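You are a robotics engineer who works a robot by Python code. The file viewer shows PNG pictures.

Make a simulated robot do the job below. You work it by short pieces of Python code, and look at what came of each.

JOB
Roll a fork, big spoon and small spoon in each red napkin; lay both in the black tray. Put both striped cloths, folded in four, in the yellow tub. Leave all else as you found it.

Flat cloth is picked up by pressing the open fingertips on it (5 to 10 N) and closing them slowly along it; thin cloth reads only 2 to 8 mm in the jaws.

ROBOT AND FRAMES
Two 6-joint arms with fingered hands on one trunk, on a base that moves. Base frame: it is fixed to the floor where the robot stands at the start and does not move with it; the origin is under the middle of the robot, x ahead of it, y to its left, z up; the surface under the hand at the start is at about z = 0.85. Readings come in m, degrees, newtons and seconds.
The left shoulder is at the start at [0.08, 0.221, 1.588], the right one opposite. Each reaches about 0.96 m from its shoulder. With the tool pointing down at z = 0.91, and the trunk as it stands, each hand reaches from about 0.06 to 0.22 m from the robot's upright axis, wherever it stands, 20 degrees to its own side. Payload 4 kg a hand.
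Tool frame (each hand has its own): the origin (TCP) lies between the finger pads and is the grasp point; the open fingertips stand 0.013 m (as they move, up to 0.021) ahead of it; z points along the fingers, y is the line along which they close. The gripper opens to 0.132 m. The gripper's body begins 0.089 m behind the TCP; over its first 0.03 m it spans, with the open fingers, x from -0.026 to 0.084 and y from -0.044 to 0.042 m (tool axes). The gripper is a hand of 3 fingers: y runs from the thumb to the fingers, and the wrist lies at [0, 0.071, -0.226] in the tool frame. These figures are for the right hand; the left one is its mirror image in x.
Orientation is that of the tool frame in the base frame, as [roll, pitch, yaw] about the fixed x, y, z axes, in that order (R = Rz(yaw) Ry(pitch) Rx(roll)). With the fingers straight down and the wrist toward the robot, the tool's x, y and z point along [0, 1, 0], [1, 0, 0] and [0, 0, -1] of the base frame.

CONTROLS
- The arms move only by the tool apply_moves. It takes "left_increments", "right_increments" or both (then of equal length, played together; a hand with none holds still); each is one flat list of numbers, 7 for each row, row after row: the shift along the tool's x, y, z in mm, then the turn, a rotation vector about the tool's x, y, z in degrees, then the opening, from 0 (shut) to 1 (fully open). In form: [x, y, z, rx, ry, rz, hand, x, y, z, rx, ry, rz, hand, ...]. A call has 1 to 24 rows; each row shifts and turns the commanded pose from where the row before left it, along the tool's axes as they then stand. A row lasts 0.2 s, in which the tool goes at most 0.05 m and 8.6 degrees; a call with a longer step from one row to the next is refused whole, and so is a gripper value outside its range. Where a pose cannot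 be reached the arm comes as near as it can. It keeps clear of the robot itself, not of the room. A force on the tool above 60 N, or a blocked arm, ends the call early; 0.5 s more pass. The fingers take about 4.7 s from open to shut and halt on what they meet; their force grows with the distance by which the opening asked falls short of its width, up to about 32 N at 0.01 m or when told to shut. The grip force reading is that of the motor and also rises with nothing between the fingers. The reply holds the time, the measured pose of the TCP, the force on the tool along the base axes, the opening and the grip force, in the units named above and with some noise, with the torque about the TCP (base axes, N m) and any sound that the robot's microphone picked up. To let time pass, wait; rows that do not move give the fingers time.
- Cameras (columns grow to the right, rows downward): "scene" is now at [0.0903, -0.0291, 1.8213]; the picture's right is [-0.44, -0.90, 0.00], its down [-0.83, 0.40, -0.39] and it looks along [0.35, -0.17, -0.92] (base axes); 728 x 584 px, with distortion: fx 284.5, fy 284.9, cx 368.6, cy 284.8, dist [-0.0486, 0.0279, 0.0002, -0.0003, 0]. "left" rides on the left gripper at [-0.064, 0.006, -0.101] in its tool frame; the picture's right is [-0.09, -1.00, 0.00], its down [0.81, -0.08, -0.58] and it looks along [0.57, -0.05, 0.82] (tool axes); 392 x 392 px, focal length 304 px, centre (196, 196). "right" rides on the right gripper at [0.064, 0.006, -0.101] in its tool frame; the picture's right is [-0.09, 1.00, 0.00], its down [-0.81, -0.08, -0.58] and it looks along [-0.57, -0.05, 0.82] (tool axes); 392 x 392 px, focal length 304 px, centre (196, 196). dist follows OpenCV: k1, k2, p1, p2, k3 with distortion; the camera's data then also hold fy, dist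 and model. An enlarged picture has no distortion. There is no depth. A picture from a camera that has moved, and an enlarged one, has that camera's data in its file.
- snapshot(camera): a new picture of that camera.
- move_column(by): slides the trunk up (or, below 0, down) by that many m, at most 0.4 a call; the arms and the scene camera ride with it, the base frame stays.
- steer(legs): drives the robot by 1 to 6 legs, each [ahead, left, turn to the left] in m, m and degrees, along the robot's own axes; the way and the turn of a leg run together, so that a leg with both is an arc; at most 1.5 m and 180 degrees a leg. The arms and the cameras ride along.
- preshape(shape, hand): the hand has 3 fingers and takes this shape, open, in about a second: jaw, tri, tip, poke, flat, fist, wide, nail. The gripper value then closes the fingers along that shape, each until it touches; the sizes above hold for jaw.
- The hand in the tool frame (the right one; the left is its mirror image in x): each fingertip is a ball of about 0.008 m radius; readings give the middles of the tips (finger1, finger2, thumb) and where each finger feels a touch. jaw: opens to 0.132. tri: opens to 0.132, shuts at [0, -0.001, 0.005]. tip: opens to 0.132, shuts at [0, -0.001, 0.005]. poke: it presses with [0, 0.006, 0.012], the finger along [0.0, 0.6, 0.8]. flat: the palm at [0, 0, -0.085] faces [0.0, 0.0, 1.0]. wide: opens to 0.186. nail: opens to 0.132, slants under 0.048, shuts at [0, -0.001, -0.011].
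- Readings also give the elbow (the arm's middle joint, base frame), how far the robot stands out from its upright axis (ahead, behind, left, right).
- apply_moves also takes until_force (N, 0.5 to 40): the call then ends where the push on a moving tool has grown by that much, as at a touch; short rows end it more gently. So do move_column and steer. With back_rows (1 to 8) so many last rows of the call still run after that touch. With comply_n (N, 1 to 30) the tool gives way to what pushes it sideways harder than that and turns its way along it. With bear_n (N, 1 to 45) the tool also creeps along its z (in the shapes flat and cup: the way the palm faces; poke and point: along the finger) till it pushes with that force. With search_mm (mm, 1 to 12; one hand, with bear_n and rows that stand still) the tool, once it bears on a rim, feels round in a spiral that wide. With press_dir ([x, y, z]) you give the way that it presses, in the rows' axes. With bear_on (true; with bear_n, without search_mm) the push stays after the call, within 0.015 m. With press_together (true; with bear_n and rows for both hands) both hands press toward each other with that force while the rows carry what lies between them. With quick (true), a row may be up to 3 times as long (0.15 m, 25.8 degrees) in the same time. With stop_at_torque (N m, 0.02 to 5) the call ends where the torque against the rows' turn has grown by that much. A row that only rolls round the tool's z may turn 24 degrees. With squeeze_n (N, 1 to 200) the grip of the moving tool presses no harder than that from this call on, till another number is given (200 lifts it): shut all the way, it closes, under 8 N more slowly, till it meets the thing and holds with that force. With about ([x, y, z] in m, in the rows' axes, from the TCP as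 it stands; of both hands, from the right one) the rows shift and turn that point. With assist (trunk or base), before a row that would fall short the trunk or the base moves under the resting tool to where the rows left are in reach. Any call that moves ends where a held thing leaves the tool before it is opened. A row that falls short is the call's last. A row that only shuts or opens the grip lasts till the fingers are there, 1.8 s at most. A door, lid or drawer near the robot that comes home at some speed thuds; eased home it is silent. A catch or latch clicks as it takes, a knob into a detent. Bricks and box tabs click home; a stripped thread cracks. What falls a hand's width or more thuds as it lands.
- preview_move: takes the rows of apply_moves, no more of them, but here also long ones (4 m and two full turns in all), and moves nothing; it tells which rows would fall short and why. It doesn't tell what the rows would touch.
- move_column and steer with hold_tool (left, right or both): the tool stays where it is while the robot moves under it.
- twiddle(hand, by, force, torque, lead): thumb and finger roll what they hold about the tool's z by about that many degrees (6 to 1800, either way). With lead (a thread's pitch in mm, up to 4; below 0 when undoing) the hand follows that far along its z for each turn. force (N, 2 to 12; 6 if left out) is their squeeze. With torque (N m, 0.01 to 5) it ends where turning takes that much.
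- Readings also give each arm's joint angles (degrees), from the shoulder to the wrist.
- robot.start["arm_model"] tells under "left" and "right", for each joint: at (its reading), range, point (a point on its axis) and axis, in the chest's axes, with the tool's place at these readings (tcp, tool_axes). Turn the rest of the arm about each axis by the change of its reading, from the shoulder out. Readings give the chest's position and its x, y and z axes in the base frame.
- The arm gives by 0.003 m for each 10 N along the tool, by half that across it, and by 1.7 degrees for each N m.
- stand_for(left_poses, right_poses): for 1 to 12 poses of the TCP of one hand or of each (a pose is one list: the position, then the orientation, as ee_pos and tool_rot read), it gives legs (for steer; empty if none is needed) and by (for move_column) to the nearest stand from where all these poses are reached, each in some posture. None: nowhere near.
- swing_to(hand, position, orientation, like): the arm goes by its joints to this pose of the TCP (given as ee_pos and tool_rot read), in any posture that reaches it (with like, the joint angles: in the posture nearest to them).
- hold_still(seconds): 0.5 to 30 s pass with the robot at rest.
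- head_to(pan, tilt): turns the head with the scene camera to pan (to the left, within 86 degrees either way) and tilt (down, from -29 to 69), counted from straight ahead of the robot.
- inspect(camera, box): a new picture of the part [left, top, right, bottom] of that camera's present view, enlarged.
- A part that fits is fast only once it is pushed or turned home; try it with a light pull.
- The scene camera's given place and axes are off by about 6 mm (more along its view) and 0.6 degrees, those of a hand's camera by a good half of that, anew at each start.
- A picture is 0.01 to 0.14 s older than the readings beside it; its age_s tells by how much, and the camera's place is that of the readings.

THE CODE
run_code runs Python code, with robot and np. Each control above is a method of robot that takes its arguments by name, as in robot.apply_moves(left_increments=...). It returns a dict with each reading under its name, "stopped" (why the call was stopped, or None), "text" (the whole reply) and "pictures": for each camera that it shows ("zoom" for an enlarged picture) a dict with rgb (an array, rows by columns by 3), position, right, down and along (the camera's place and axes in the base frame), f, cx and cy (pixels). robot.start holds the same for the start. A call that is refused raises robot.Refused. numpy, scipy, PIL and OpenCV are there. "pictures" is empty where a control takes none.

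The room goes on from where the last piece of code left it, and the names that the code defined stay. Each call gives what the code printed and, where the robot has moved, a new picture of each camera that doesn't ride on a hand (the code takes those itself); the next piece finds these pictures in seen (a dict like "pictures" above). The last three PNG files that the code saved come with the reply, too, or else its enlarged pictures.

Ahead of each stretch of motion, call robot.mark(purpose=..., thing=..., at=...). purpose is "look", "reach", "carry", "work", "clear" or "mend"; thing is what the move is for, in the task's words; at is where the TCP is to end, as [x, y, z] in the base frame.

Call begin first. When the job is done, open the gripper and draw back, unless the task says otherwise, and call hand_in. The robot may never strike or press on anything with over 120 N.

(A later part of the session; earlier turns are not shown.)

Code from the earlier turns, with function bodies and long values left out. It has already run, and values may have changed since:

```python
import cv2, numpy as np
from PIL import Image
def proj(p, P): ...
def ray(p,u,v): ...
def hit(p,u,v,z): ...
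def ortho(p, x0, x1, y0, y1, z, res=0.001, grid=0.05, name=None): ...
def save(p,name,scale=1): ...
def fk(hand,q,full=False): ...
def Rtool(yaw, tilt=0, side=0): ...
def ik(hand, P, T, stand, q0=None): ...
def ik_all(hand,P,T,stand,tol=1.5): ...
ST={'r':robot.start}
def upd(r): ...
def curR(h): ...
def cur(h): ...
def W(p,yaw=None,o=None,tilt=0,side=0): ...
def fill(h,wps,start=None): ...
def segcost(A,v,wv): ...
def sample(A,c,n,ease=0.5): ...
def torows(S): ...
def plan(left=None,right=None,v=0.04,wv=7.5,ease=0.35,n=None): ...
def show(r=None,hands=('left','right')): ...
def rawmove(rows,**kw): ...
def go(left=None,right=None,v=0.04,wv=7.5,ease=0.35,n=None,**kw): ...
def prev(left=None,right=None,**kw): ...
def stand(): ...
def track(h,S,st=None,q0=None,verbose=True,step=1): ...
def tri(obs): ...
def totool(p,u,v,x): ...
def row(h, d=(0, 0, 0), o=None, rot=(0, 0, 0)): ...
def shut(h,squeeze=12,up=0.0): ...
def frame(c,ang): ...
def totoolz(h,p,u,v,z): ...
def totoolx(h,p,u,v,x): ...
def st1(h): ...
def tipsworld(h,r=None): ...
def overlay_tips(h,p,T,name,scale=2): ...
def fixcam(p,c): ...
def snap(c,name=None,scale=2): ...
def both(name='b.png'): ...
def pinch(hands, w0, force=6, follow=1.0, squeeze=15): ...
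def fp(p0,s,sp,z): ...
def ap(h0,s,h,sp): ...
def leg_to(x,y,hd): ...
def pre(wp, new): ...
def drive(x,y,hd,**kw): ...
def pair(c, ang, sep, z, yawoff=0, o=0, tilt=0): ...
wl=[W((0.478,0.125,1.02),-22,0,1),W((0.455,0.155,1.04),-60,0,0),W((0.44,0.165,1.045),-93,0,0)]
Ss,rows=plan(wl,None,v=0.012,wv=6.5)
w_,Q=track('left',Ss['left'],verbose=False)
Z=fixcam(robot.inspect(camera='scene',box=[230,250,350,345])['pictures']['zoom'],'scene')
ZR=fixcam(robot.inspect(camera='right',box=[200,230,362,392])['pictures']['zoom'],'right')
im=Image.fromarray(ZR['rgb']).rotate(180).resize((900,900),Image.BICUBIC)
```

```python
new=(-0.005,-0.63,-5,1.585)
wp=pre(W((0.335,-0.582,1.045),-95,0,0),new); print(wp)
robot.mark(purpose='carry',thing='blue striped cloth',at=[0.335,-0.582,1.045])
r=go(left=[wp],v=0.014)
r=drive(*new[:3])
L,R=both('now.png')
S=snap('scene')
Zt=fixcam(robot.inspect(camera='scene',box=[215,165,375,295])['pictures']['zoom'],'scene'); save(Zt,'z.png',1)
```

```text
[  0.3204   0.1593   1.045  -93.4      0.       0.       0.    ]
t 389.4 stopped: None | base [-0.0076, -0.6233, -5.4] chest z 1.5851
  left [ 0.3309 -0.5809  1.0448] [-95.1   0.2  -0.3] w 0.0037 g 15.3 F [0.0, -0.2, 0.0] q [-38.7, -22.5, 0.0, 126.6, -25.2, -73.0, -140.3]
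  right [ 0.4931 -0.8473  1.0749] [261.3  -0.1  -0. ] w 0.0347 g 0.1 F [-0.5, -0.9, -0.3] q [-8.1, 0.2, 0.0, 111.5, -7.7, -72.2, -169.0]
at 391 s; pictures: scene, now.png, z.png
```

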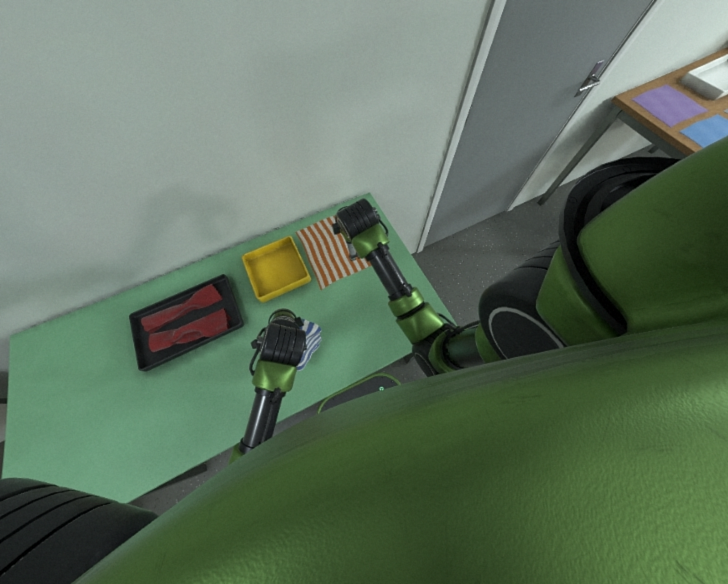

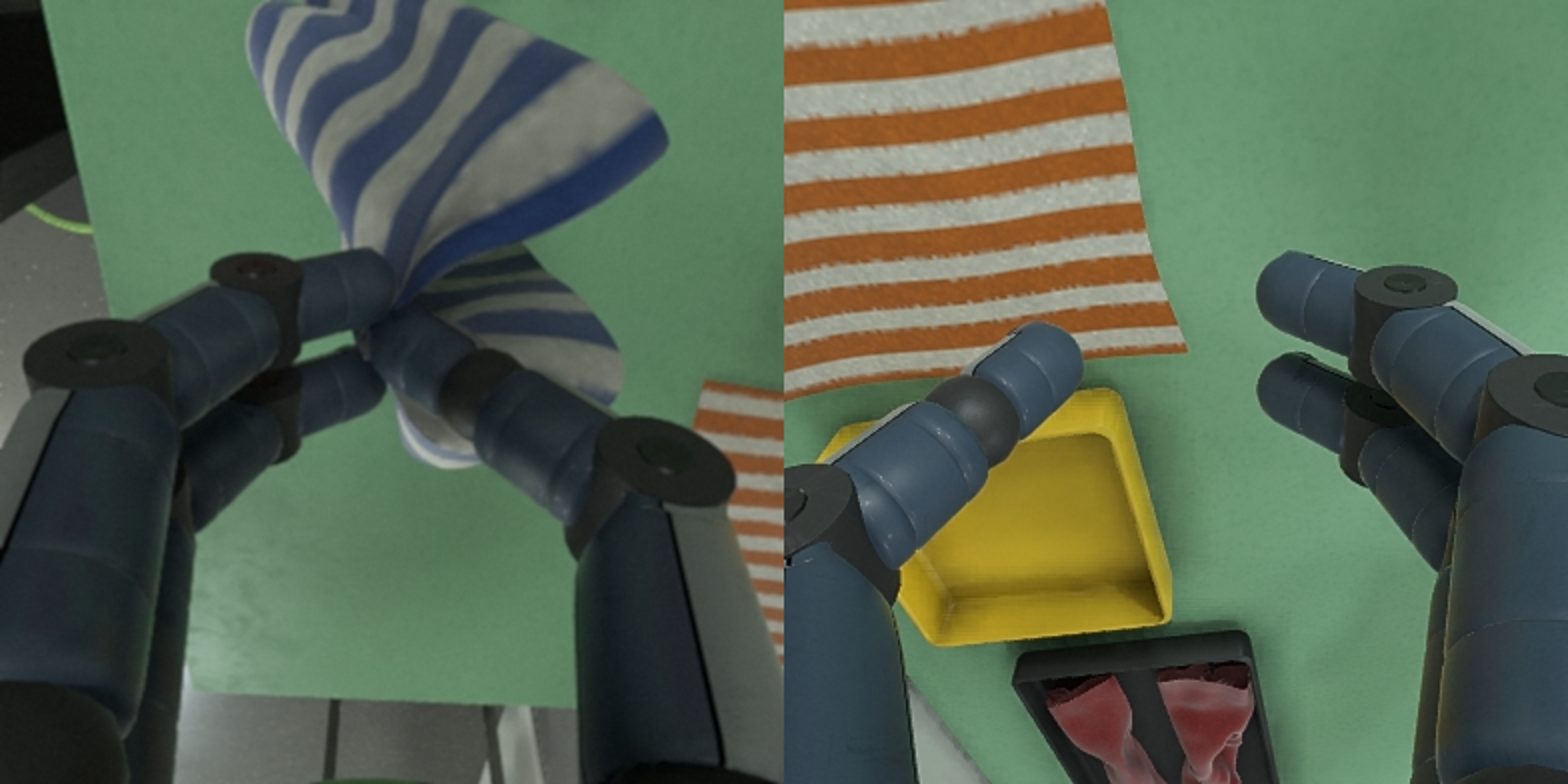

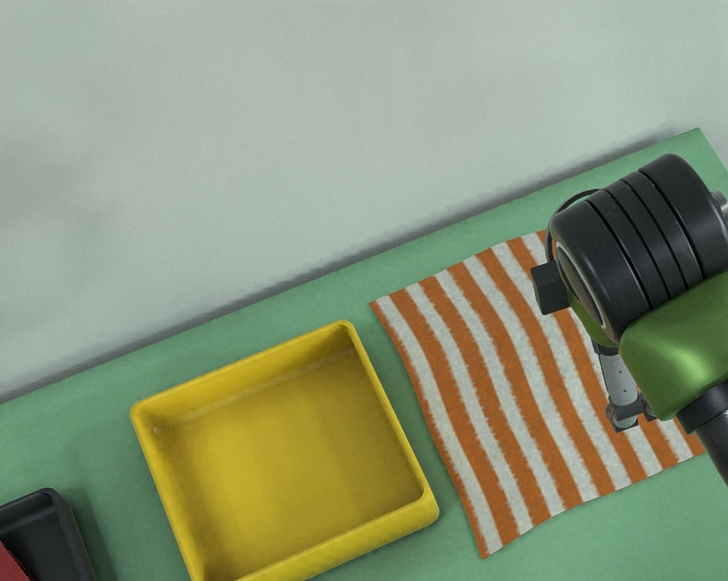

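```python
Zt=fixcam(robot.inspect(camera='scene',box=[220,215,340,311])['pictures']['zoom'],'scene'); Rt=R
ims=[]
for z in (0.89,0.90):
    ims.append(np.hstack([ortho(Zt,0.52,0.80,-0.75,-0.47,z,res=0.0005,grid=0.02),ortho(Rt,0.52,0.80,-0.75,-0.47,z,res=0.0005,grid=0.02)]))
Image.fromarray(np.vstack(ims)).save('o.png')
robot.mark(purpose='carry',thing='blue striped cloth',at=[0.331,-0.581,1.045])
r=upd(robot.move_column(by=-0.12,hold_tool='left')); show()
```

```text
t 394.0 stopped: None | base [-0.0076, -0.6229, -5.4] chest z 1.4647
  left [ 0.3309 -0.5785  1.0447] [-95.1   0.2  -0.2] w 0.0037 g 15.0 F [0.5, -0.1, 0.3] q [-38.7, -15.3, 0.0, 142.8, -24.1, -94.2, -150.0]
  right [ 0.493  -0.845   0.9561] [261.3  -0.1   0.1] w 0.0347 g 0.0 F [-0.4, -0.6, 0.7] q [-8.1, 0.2, 0.0, 111.7, -7.7, -72.4, -169.0]
at 394 s; pictures: scene, o.png
```

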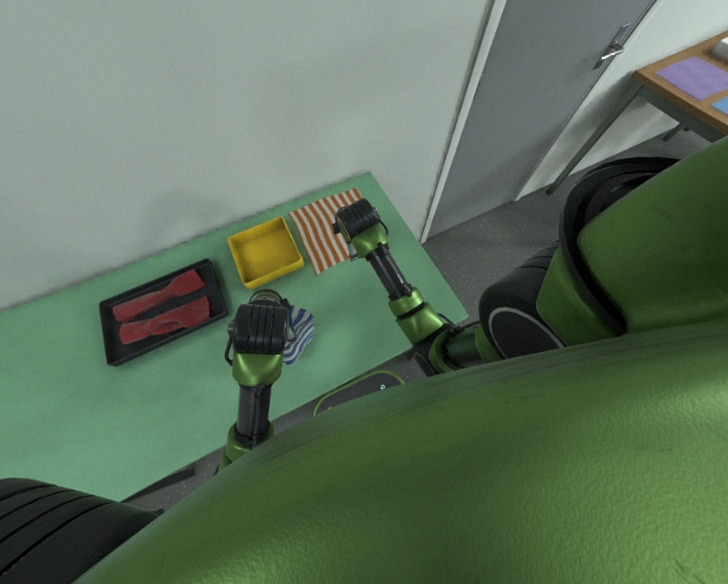

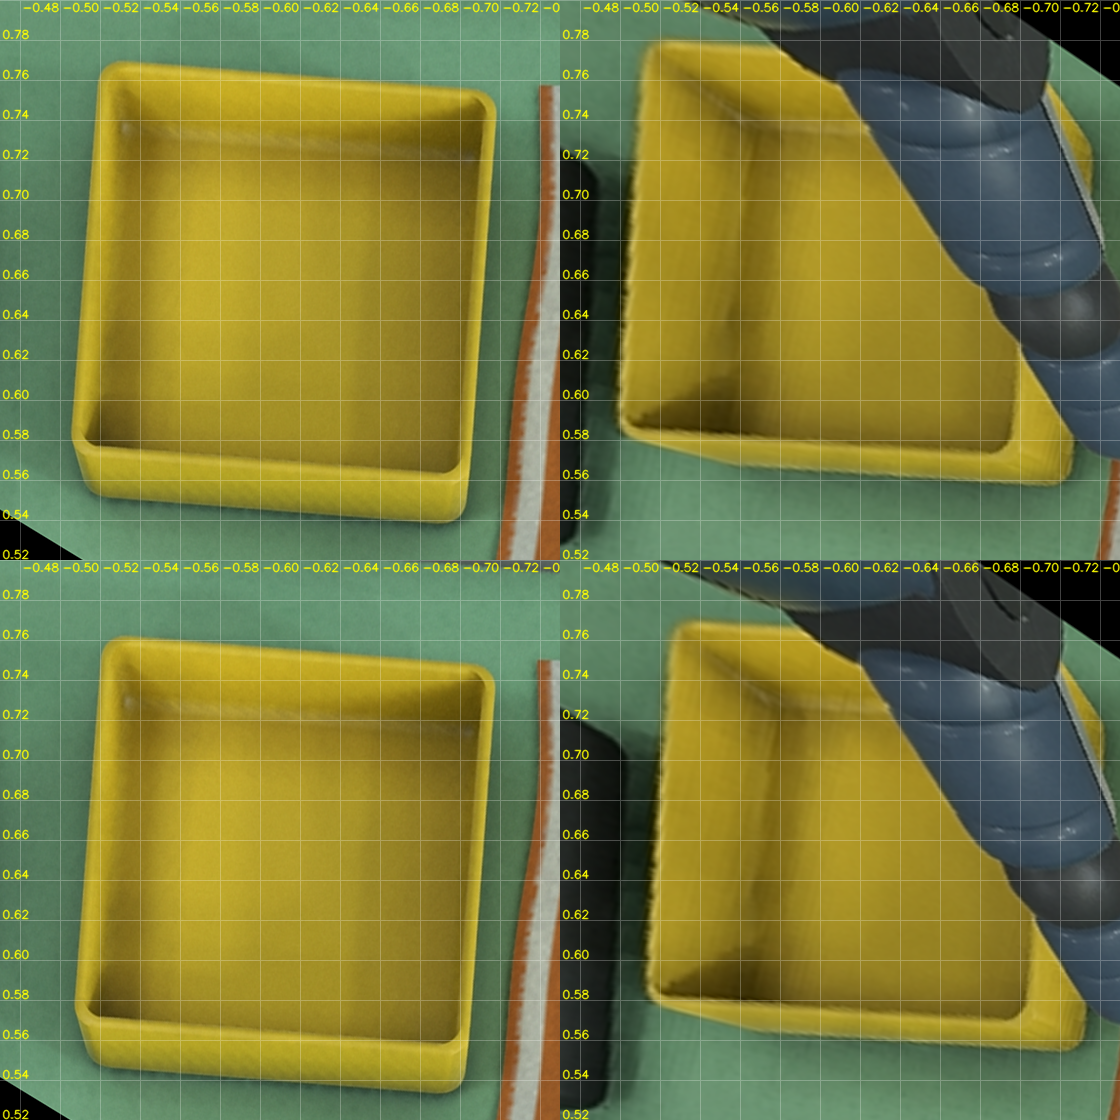

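```python
def tubline(x): return -0.612+0.0787*(0.669-x)
wl=[W((0.345,tubline(0.345),1.005),-94.5,0,2),W((0.385,tubline(0.385),0.968),-94.5,0,6),W((0.43,tubline(0.43),0.93),-94.5,0,10),W((0.475,tubline(0.475),0.90),-94.5,0,14)]
Ss,rows=plan(wl,None,v=0.011)
w_,Q=track('left',Ss['left'],verbose=False); print(len(Q),round(w_,1),Q.min(0).round(),Q.max(0).round())
robot.mark(purpose='carry',thing='blue striped cloth',at=[0.73,-0.617,0.905])
r=rawmove(rows); st1('left')
L,R=both('now.png')
Z=fixcam(robot.inspect(camera='scene',box=[215,240,355,352])['pictures']['zoom'],'scene'); save(Z,'z.png',1)
```

```text
21 0.0 [ -39.  -16.    0.   99.  -24.  -94. -158.] [ -21.    5.    0.  143.  -10.  -79. -148.]
[0.4749, -0.5973, 0.9002] w 0.0037 g 14.5 F [-0.1, 0.2, 0.2] touch None tips [[-0.0114, 0.0061, 0.0039], [0.012, 0.0078, 0.0031], [0.0005, -0.0061, 0.0018]]
at 399 s; pictures: scene, now.png, z.png
```

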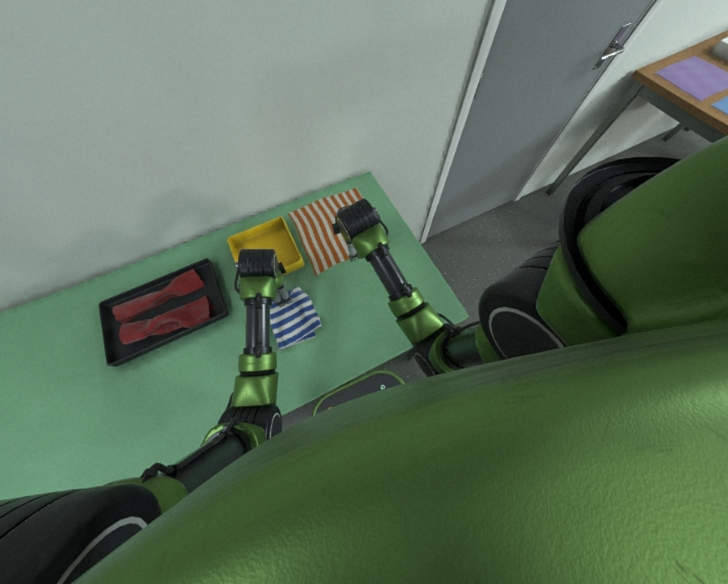

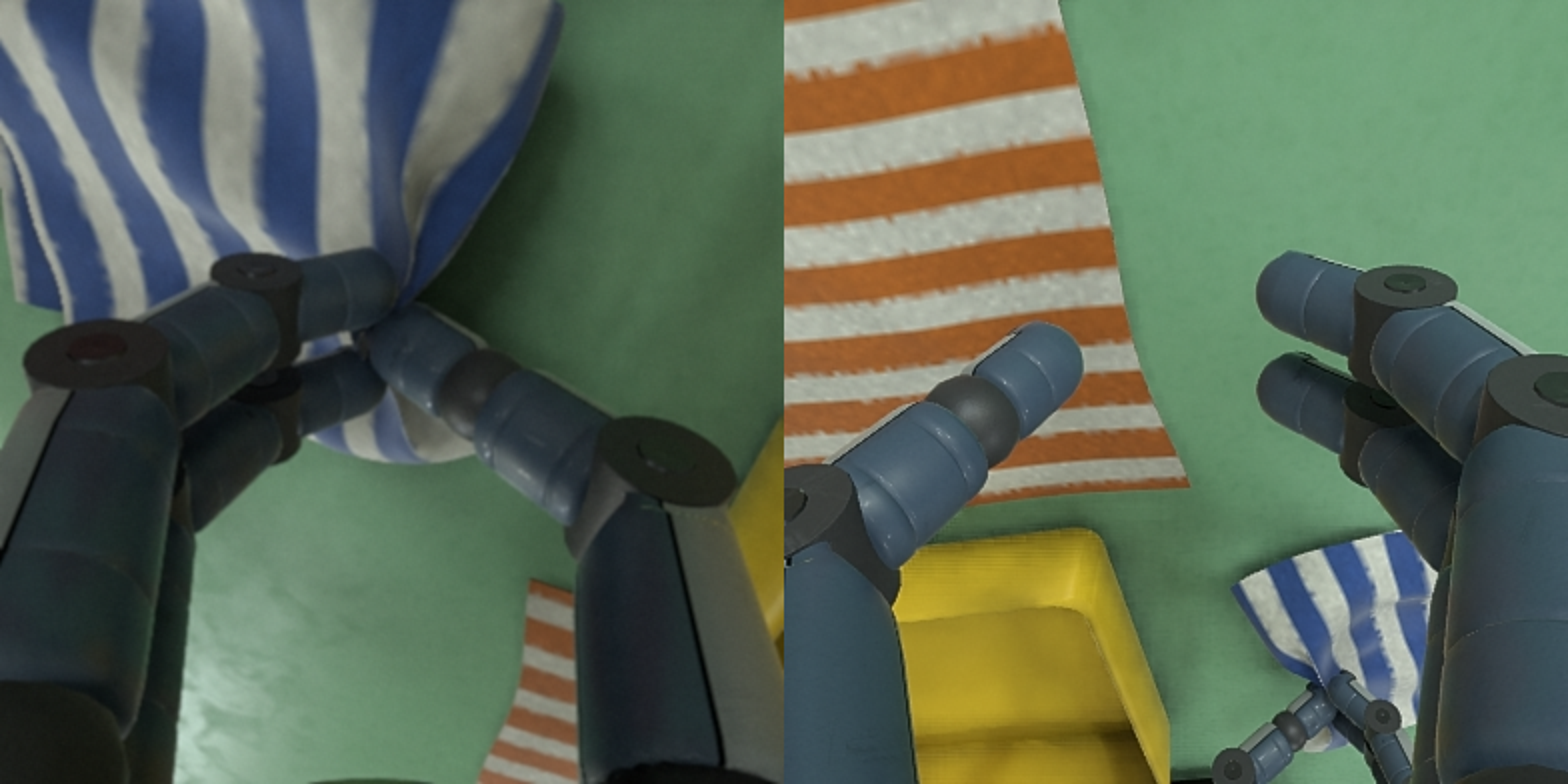

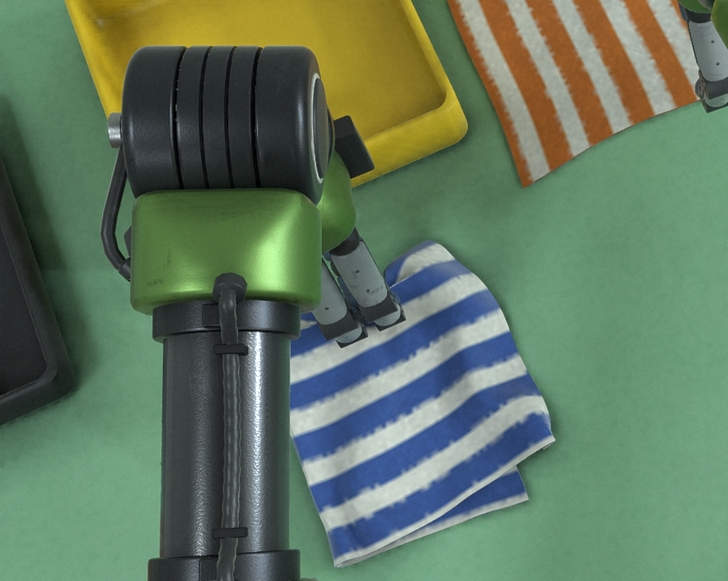

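```python
a=ortho(Z,0.30,0.62,-0.74,-0.46,0.86,res=0.0005,grid=0.02)
b=ortho(L,0.30,0.62,-0.74,-0.46,0.865,res=0.0005,grid=0.02)
c=ortho(R,0.30,0.62,-0.74,-0.46,0.865,res=0.0005,grid=0.02)
Image.fromarray(np.hstack([a,b,c])).save('o.png')
```

```text
at 399 s; pictures: o.png
```

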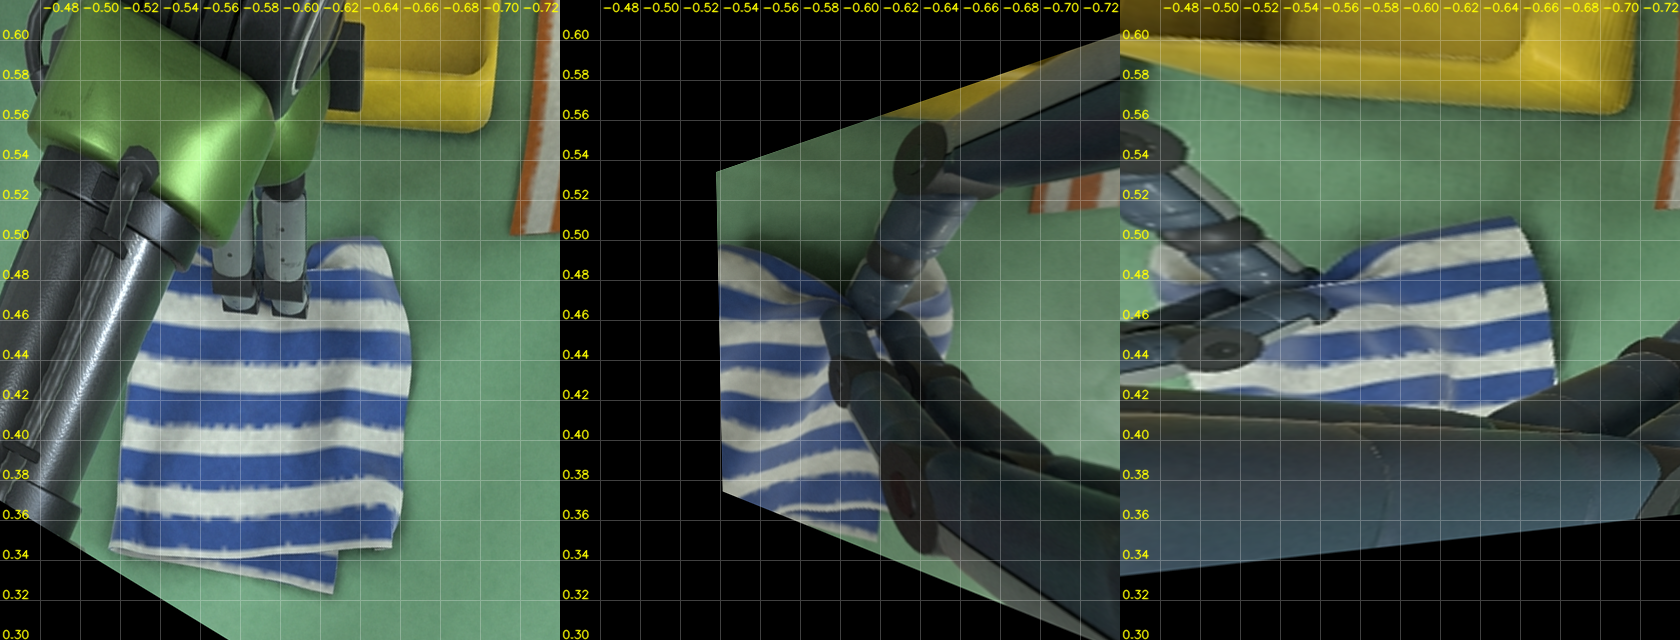

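```python
wl=[W((x,tubline(x),z),-94.5,0,t) for x,z,t in [(0.495,0.925,10),(0.53,0.952,6),(0.58,0.956,6),(0.635,0.938,10),(0.69,0.918,12)]]
Ss,rows=plan(wl,None,v=0.012)
w_,Q=track('left',Ss['left'],verbose=False); print(len(Q),round(w_,1),Q.min(0).round(),Q.max(0).round())
r=rawmove(rows); st1('left')
L,R=both('now.png')
Z=fixcam(robot.inspect(camera='scene',box=[205,195,345,307])['pictures']['zoom'],'scene'); save(Z,'z.png',1)
```

```text
22 0.0 [ -21.    5.    0.   50.  -12.  -79. -163.] [ -14.   39.    0.  102.   -8.  -62. -158.]
[0.6906, -0.6133, 0.9178] w 0.0037 g 14.9 F [-0.1, -0.1, 0.2] touch None tips [[-0.0114, 0.0061, 0.0039], [0.012, 0.0078, 0.0031], [0.0005, -0.0061, 0.0018]]
at 404 s; pictures: scene, now.png, z.png
```

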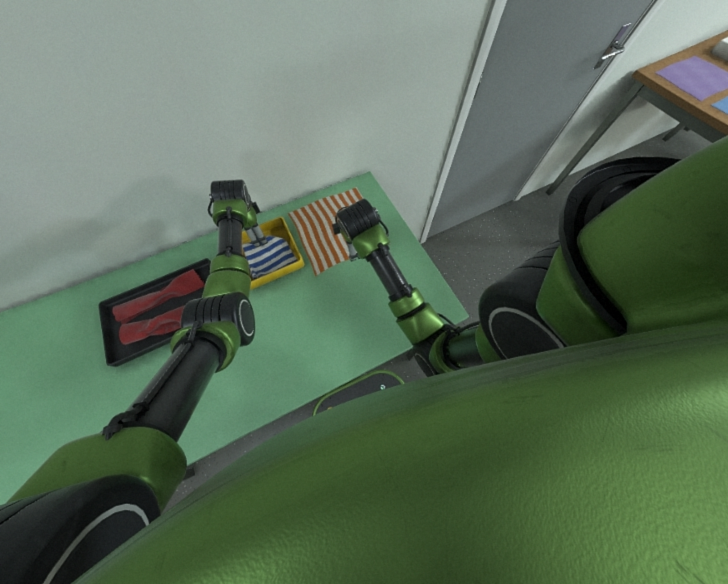

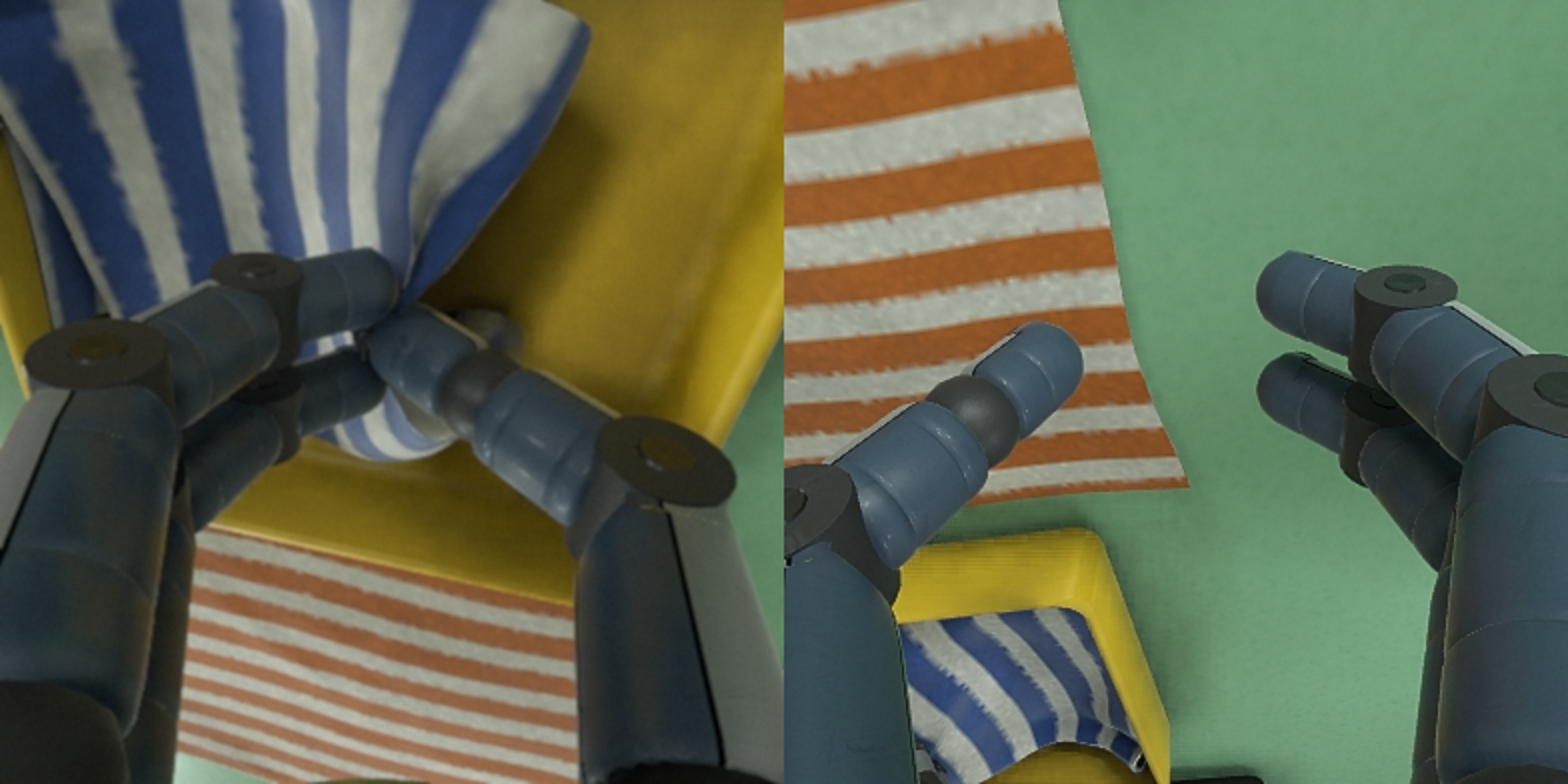

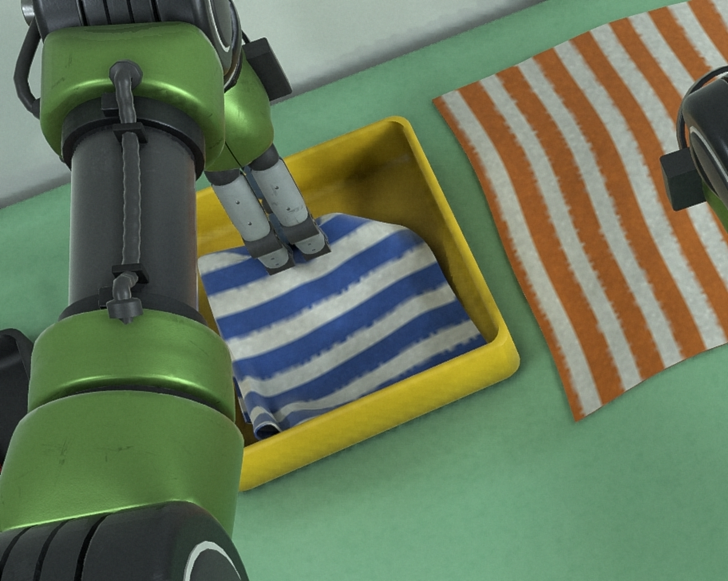

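```python
wl=[W((x,tubline(x),z),-94.5,0,t) for x,z,t in [(0.712,0.908,10),(0.726,0.894,8)]]
Ss,rows=plan(wl,None,v=0.006)
w_,Q=track('left',Ss['left'],verbose=False); print(len(Q),round(w_,1),Q.min(0).round(),Q.max(0).round())
r=rawmove(rows,until_force=4); st1('left')
L,R=both('now.png')
Z=fixcam(robot.inspect(camera='scene',box=[205,195,345,307])['pictures']['zoom'],'scene'); save(Z,'z.png',1)
```

```text
9 0.0 [ -14.   39.    0.   30.  -10.  -62. -163.] [ -13.   47.    0.   50.   -8.  -47. -161.]
[0.7263, -0.6171, 0.894] w 0.0037 g 15.5 F [-0.2, -0.2, 1.0] touch None tips [[-0.0114, 0.0061, 0.0039], [0.012, 0.0078, 0.0031], [0.0005, -0.0061, 0.0018]]
at 407 s; pictures: scene, now.png, z.png
```

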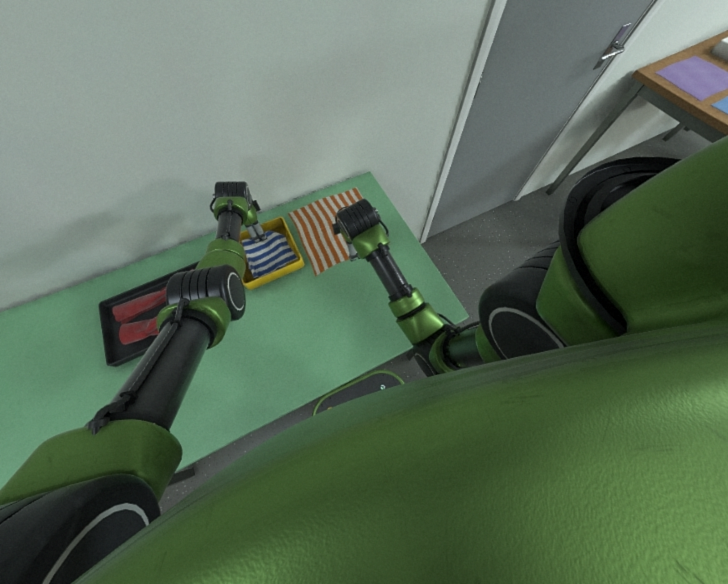

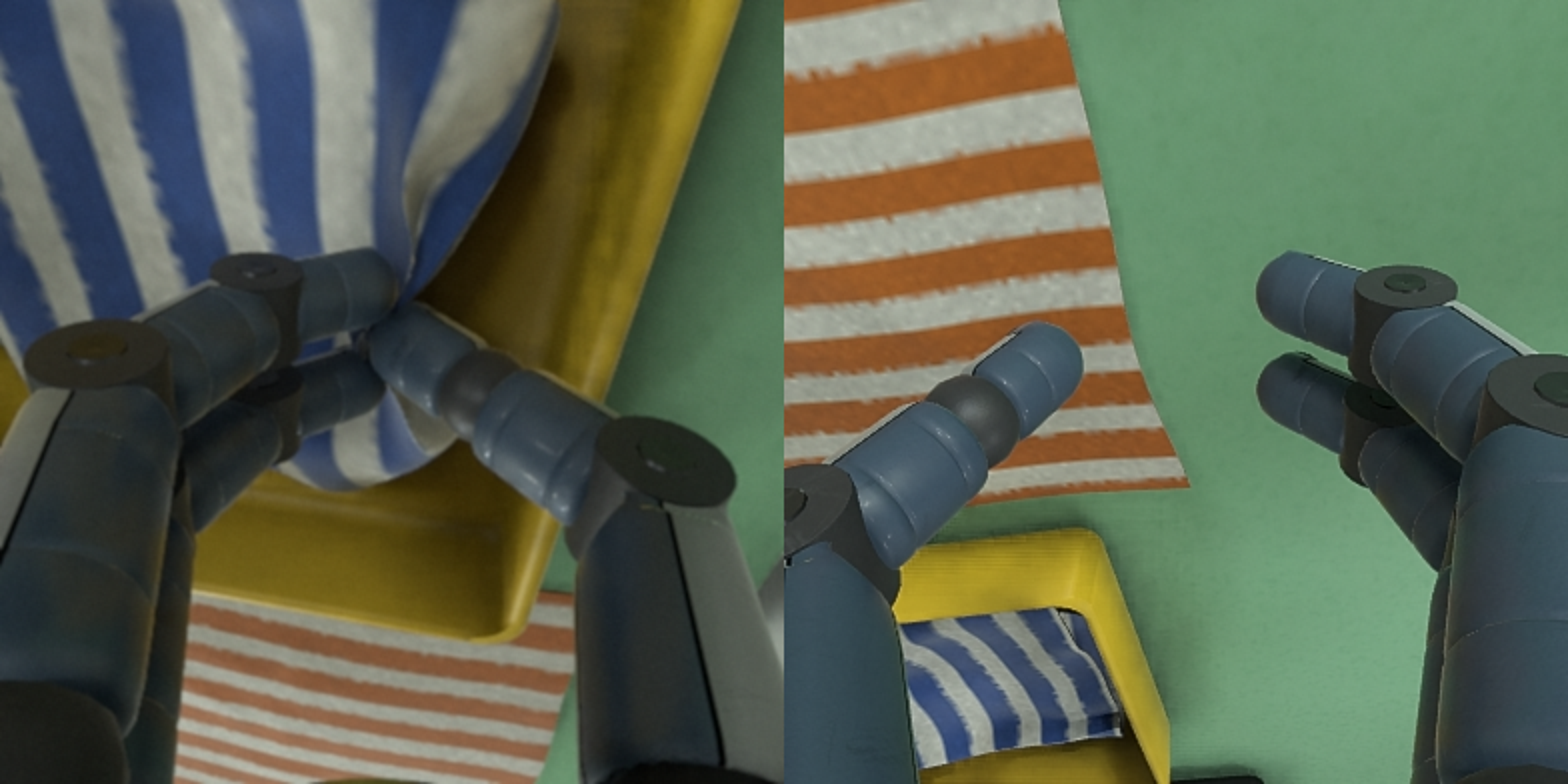

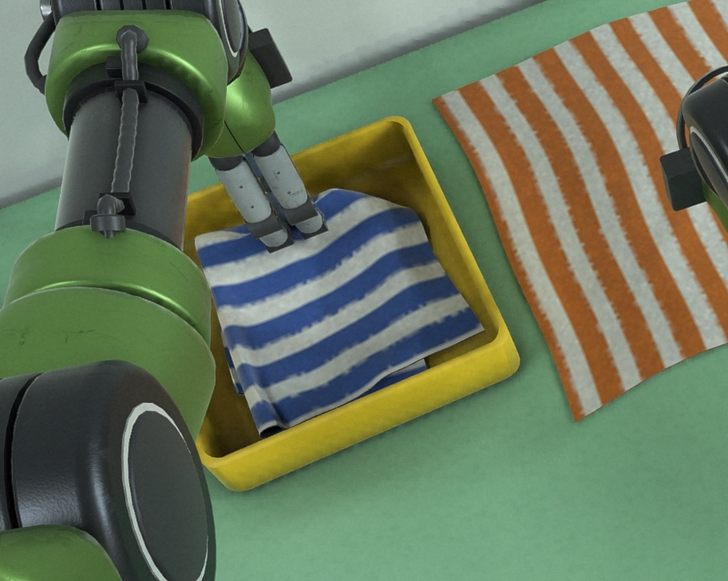

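```python
robot.mark(purpose='clear',thing='blue striped cloth',at=[0.60,-0.60,0.97])
rows=np.array([row('left',(-0.001,0,0),o=0.07),row('left',(-0.001,0,0.002),o=0.12),row('left',(0,0,0.003),o=0.16),row('left',(0,0,0.006),o=0.18)])
r=rawmove({'left':rows}); st1('left')
L,R=both('now.png')
Z=fixcam(robot.inspect(camera='scene',box=[205,195,345,307])['pictures']['zoom'],'scene'); save(Z,'z.png',1)
```

```text
[0.7231, -0.6168, 0.9048] w 0.0226 g 0.0 F [0.2, 0.0, -0.1] touch None tips [[-0.0117, 0.0204, 0.006], [0.0112, 0.019, 0.006], [-0.0004, -0.0208, 0.0041]]
at 408 s; pictures: scene, now.png, z.png
```

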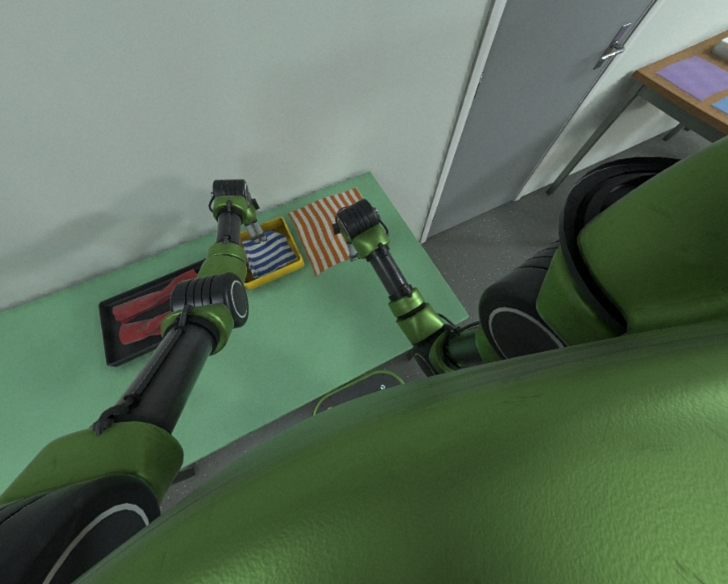

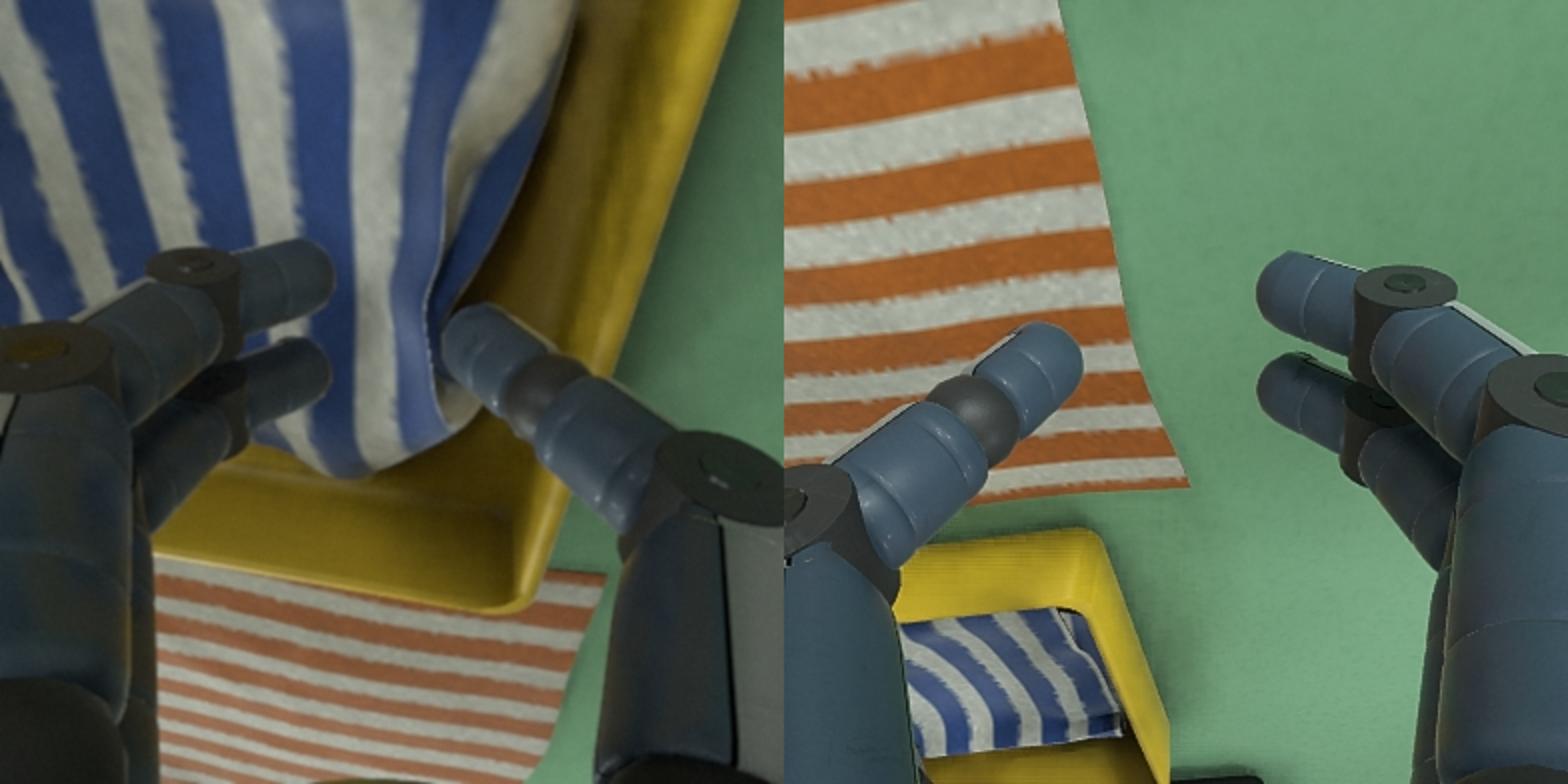

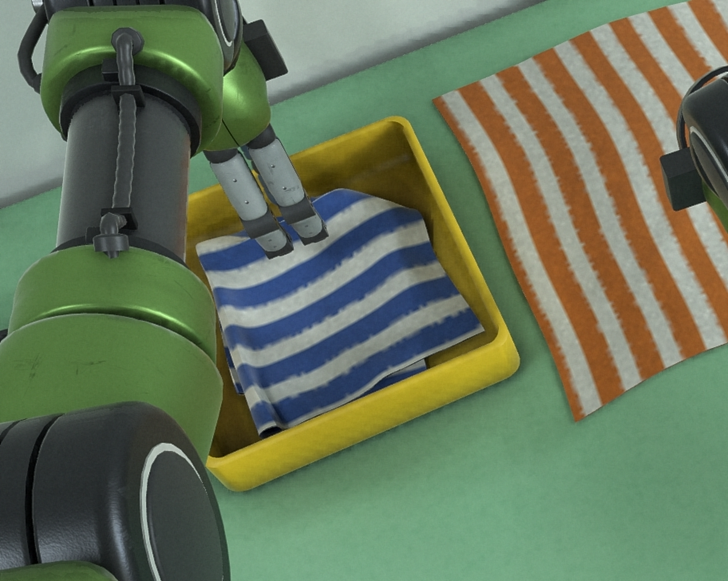

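```python
wl=[W((0.715,-0.612,0.935),-94,0.22,4),W((0.665,-0.585,0.975),-93,0.26,0),W((0.62,-0.56,0.985),-92,0.27,0)]
Ss,rows=plan(wl,None,v=0.02)
w_,Q=track('left',Ss['left'],verbose=False); print(len(Q),round(w_,1),Q.min(0).round(),Q.max(0).round())
r=rawmove(rows); st1('left')
L,R=both('now.png')
Z=fixcam(robot.inspect(camera='scene',box=[215,205,325,293])['pictures']['zoom'],'scene'); save(Z,'z.png',1)
a=ortho(Z,0.54,0.80,-0.74,-0.48,0.868,res=0.0005,grid=0.02)
b=ortho(L,0.54,0.80,-0.74,-0.48,0.868,res=0.0005,grid=0.02)
Image.fromarray(np.hstack([a,b])).save('o.png')
```

```text
9 0.0 [ -14.   17.    0.   36.  -11.  -73. -165.] [ -12.   45.    0.   95.  -10.  -51. -162.]
[0.6203, -0.5609, 0.986] w 0.0338 g 0.2 F [0.3, -0.3, 0.2] touch None tips [[-0.0124, 0.0259, 0.0056], [0.0126, 0.0258, 0.0064], [0.0001, -0.0256, 0.0043]]
at 411 s; pictures: scene, now.png, z.png, o.png
```

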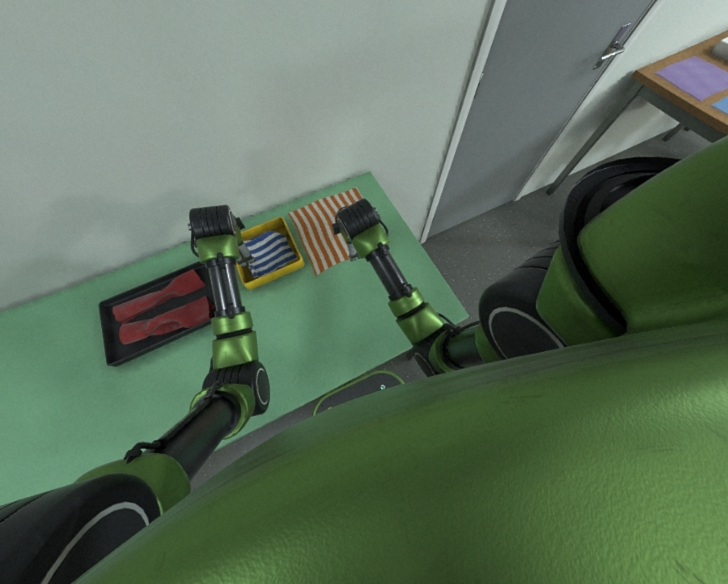

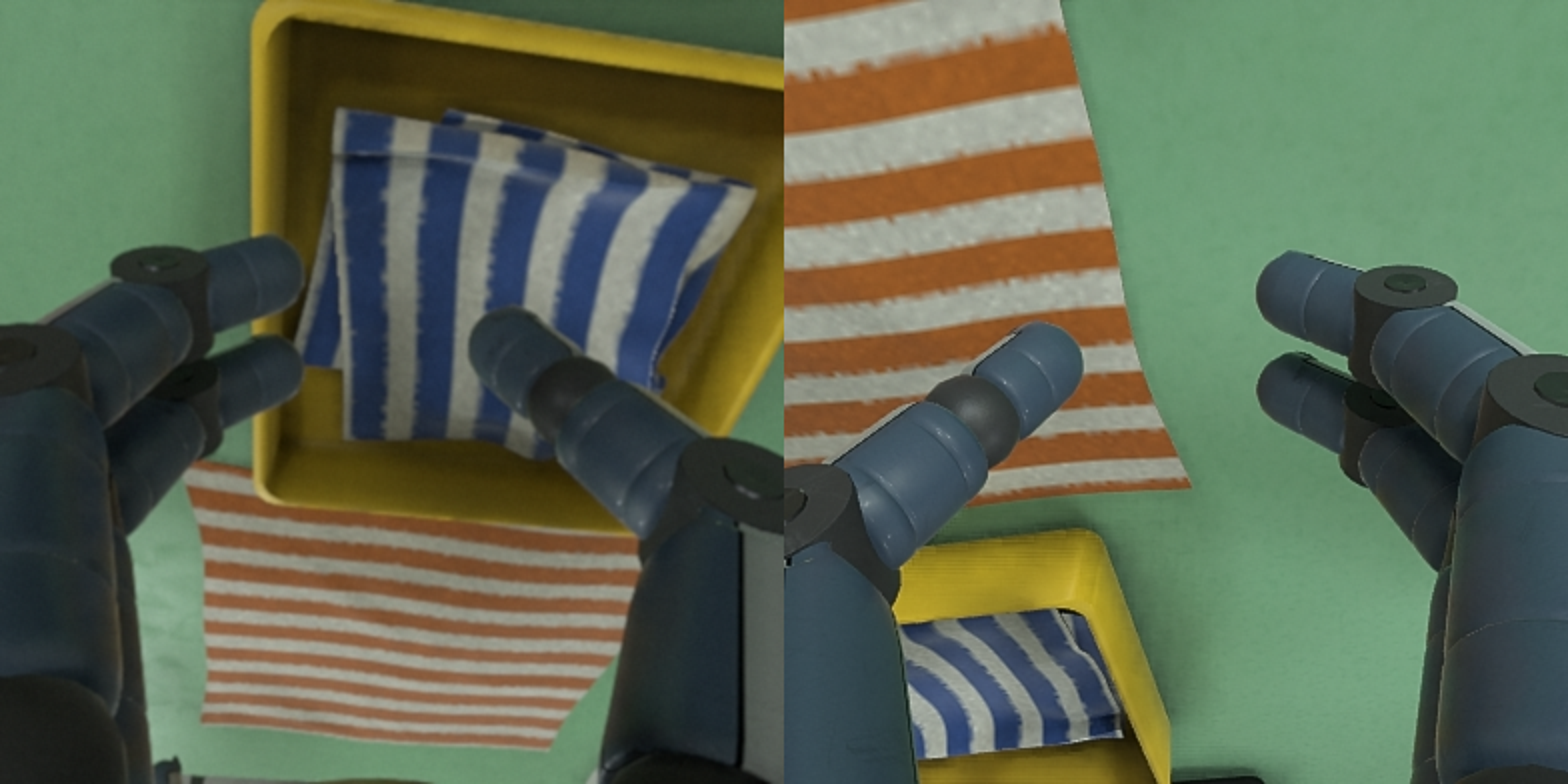

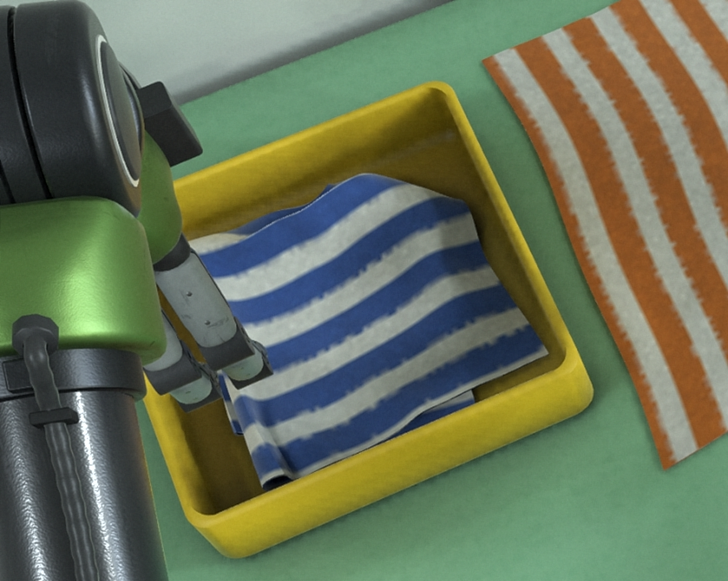

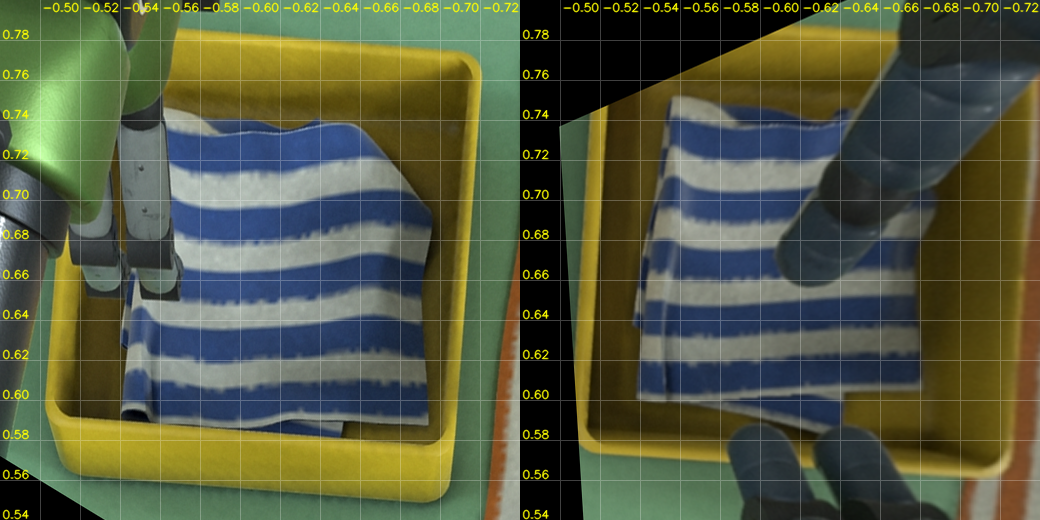

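```python
def totoolx(h,p,u,v,x):
    P=np.array(ST['r'][h+'_ee_pos']); R_=curR(h)
    o=R_.T@(p['position']-P); d=R_.T@ray(p,u,v); return (o+d*(x-o[0])/d[0]).round(4)
print(ST['r']['left_fingertips'])
for nm,uv,x in [('tip',(272,268),-0.012),('k1 centre',(160,265),-0.021),('k1 outer',(112,265),-0.021),('k2 centre',(8,348),-0.021),('k2 inner',(76,345),-0.021),('thumb tip',(505,342),0),('thumb k1',(568,400),0),('thumb k2',(742,485),-0.01)]:
    print(nm,totoolx('left',L,uv[0]/2,uv[1]/2,x))
for nm,uv,x in [('tip',(1290-784,288),0.012),('k1 centre',(1405-784,286),0.021),('k1 outer',(1456-784,286),0.021),('k2 centre',(1560-784,388),0.021),('k2 inner',(1488-784,380),0.021)]:
    print(nm,totoolx('right',R,uv[0]/2,uv[1]/2,x))
def pair(c,ang,sep,z,yawoff=0,o=0,tilt=0,side=0):
    u_=np.array([np.cos(np.radians(ang)),np.sin(np.radians(ang))]); c=np.array(c)
    return W((*(c-u_*sep/2),z),ang+yawoff,o,tilt,side), W((*(c+u_*sep/2),z),ang+360-yawoff,o,tilt,-side)
print(Rtool(-94,0,10)[:,2])
for sep,sd in [(0.09,0),(0.09,5),(0.09,8),(0.075,5),(0.075,8),(0.075,11)]:
    l,r_=pair((0.635,-0.59),-92,sep,0.93,0,0.2,3,sd)
    print(sep,sd); prev([l],[r_],v=0.03)
```

```text
[[-0.0124, 0.0259, 0.0056], [0.0126, 0.0258, 0.0064], [0.0001, -0.0256, 0.0043]]
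tip [-0.012   0.0244  0.0078]
k1 centre [-0.021   0.0379 -0.0146]
k1 outer [-0.021   0.0447 -0.016 ]
k2 centre [-0.021   0.0475 -0.041 ]
k2 inner [-0.021   0.0404 -0.0392]
thumb tip [ 0.     -0.024   0.0074]
thumb k1 [ 0.     -0.0327 -0.0123]
thumb k2 [-0.01   -0.046  -0.0438]
tip [0.012  0.024  0.0053]
k1 centre [ 0.021   0.0383 -0.0155]
k1 outer [ 0.021   0.0454 -0.0169]
k2 centre [ 0.021   0.0471 -0.0441]
k2 inner [ 0.021   0.0401 -0.0415]
[-0.0121 -0.1732 -0.9848]
0.09 0
9 rows: every row is in reach
left fingertips at the last pose, as now bent (base frame): [[0.61, -0.532, 0.925], [0.61, -0.556, 0.925], [0.662, -0.546, 0.924]]
right fingertips at the last pose, as now bent (base frame): [[0.606, -0.646, 0.926], [0.607, -0.622, 0.927], [0.659, -0.636, 0.925]]
0.09 5
9 rows: every row is in reach
left fingertips at the last pose, as now bent (base frame): [[0.61, -0.533, 0.924], [0.61, -0.557, 0.926], [0.662, -0.546, 0.924]]
right fingertips at the last pose, as now bent (base frame): [[0.606, -0.646, 0.925], [0.607, -0.622, 0.928], [0.659, -0.636, 0.925]]
0.09 8
9 rows: every row is in reach
left fingertips at the last pose, as now bent (base frame): [[0.61, -0.533, 0.923], [0.61, -0.557, 0.927], [0.662, -0.546, 0.924]]
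right fingertips at the last pose, as now bent (base frame): [[0.606, -0.645, 0.924], [0.607, -0.622, 0.928], [0.659, -0.635, 0.925]]
0.075 5
9 rows: every row is in reach
left fingertips at the last pose, as now bent (base frame): [[0.61, -0.54, 0.924], [0.609, -0.564, 0.926], [0.662, -0.554, 0.924]]
right fingertips at the last pose, as now bent (base frame): [[0.606, -0.638, 0.925], [0.607, -0.614, 0.928], [0.66, -0.628, 0.925]]
0.075 8
9 rows: every row is in reach
left fingertips at the last pose, as now bent (base frame): [[0.61, -0.541, 0.923], [0.609, -0.564, 0.927], [0.662, -0.554, 0.924]]
right fingertips at the last pose, as now bent (base frame): [[0.606, -0.638, 0.924], [0.607, -0.614, 0.928], [0.66, -0.628, 0.925]]
0.075 11
9 rows: every row is in reach
left fingertips at the last pose, as now bent (base frame): [[0.61, -0.541, 0.923], [0.609, -0.565, 0.927], [0.662, -0.554, 0.924]]
right fingertips at the last pose, as now bent (base frame): [[0.606, -0.637, 0.924], [0.607, -0.614, 0.929], [0.66, -0.628, 0.925]]
at 411 s; pictures: scene
```

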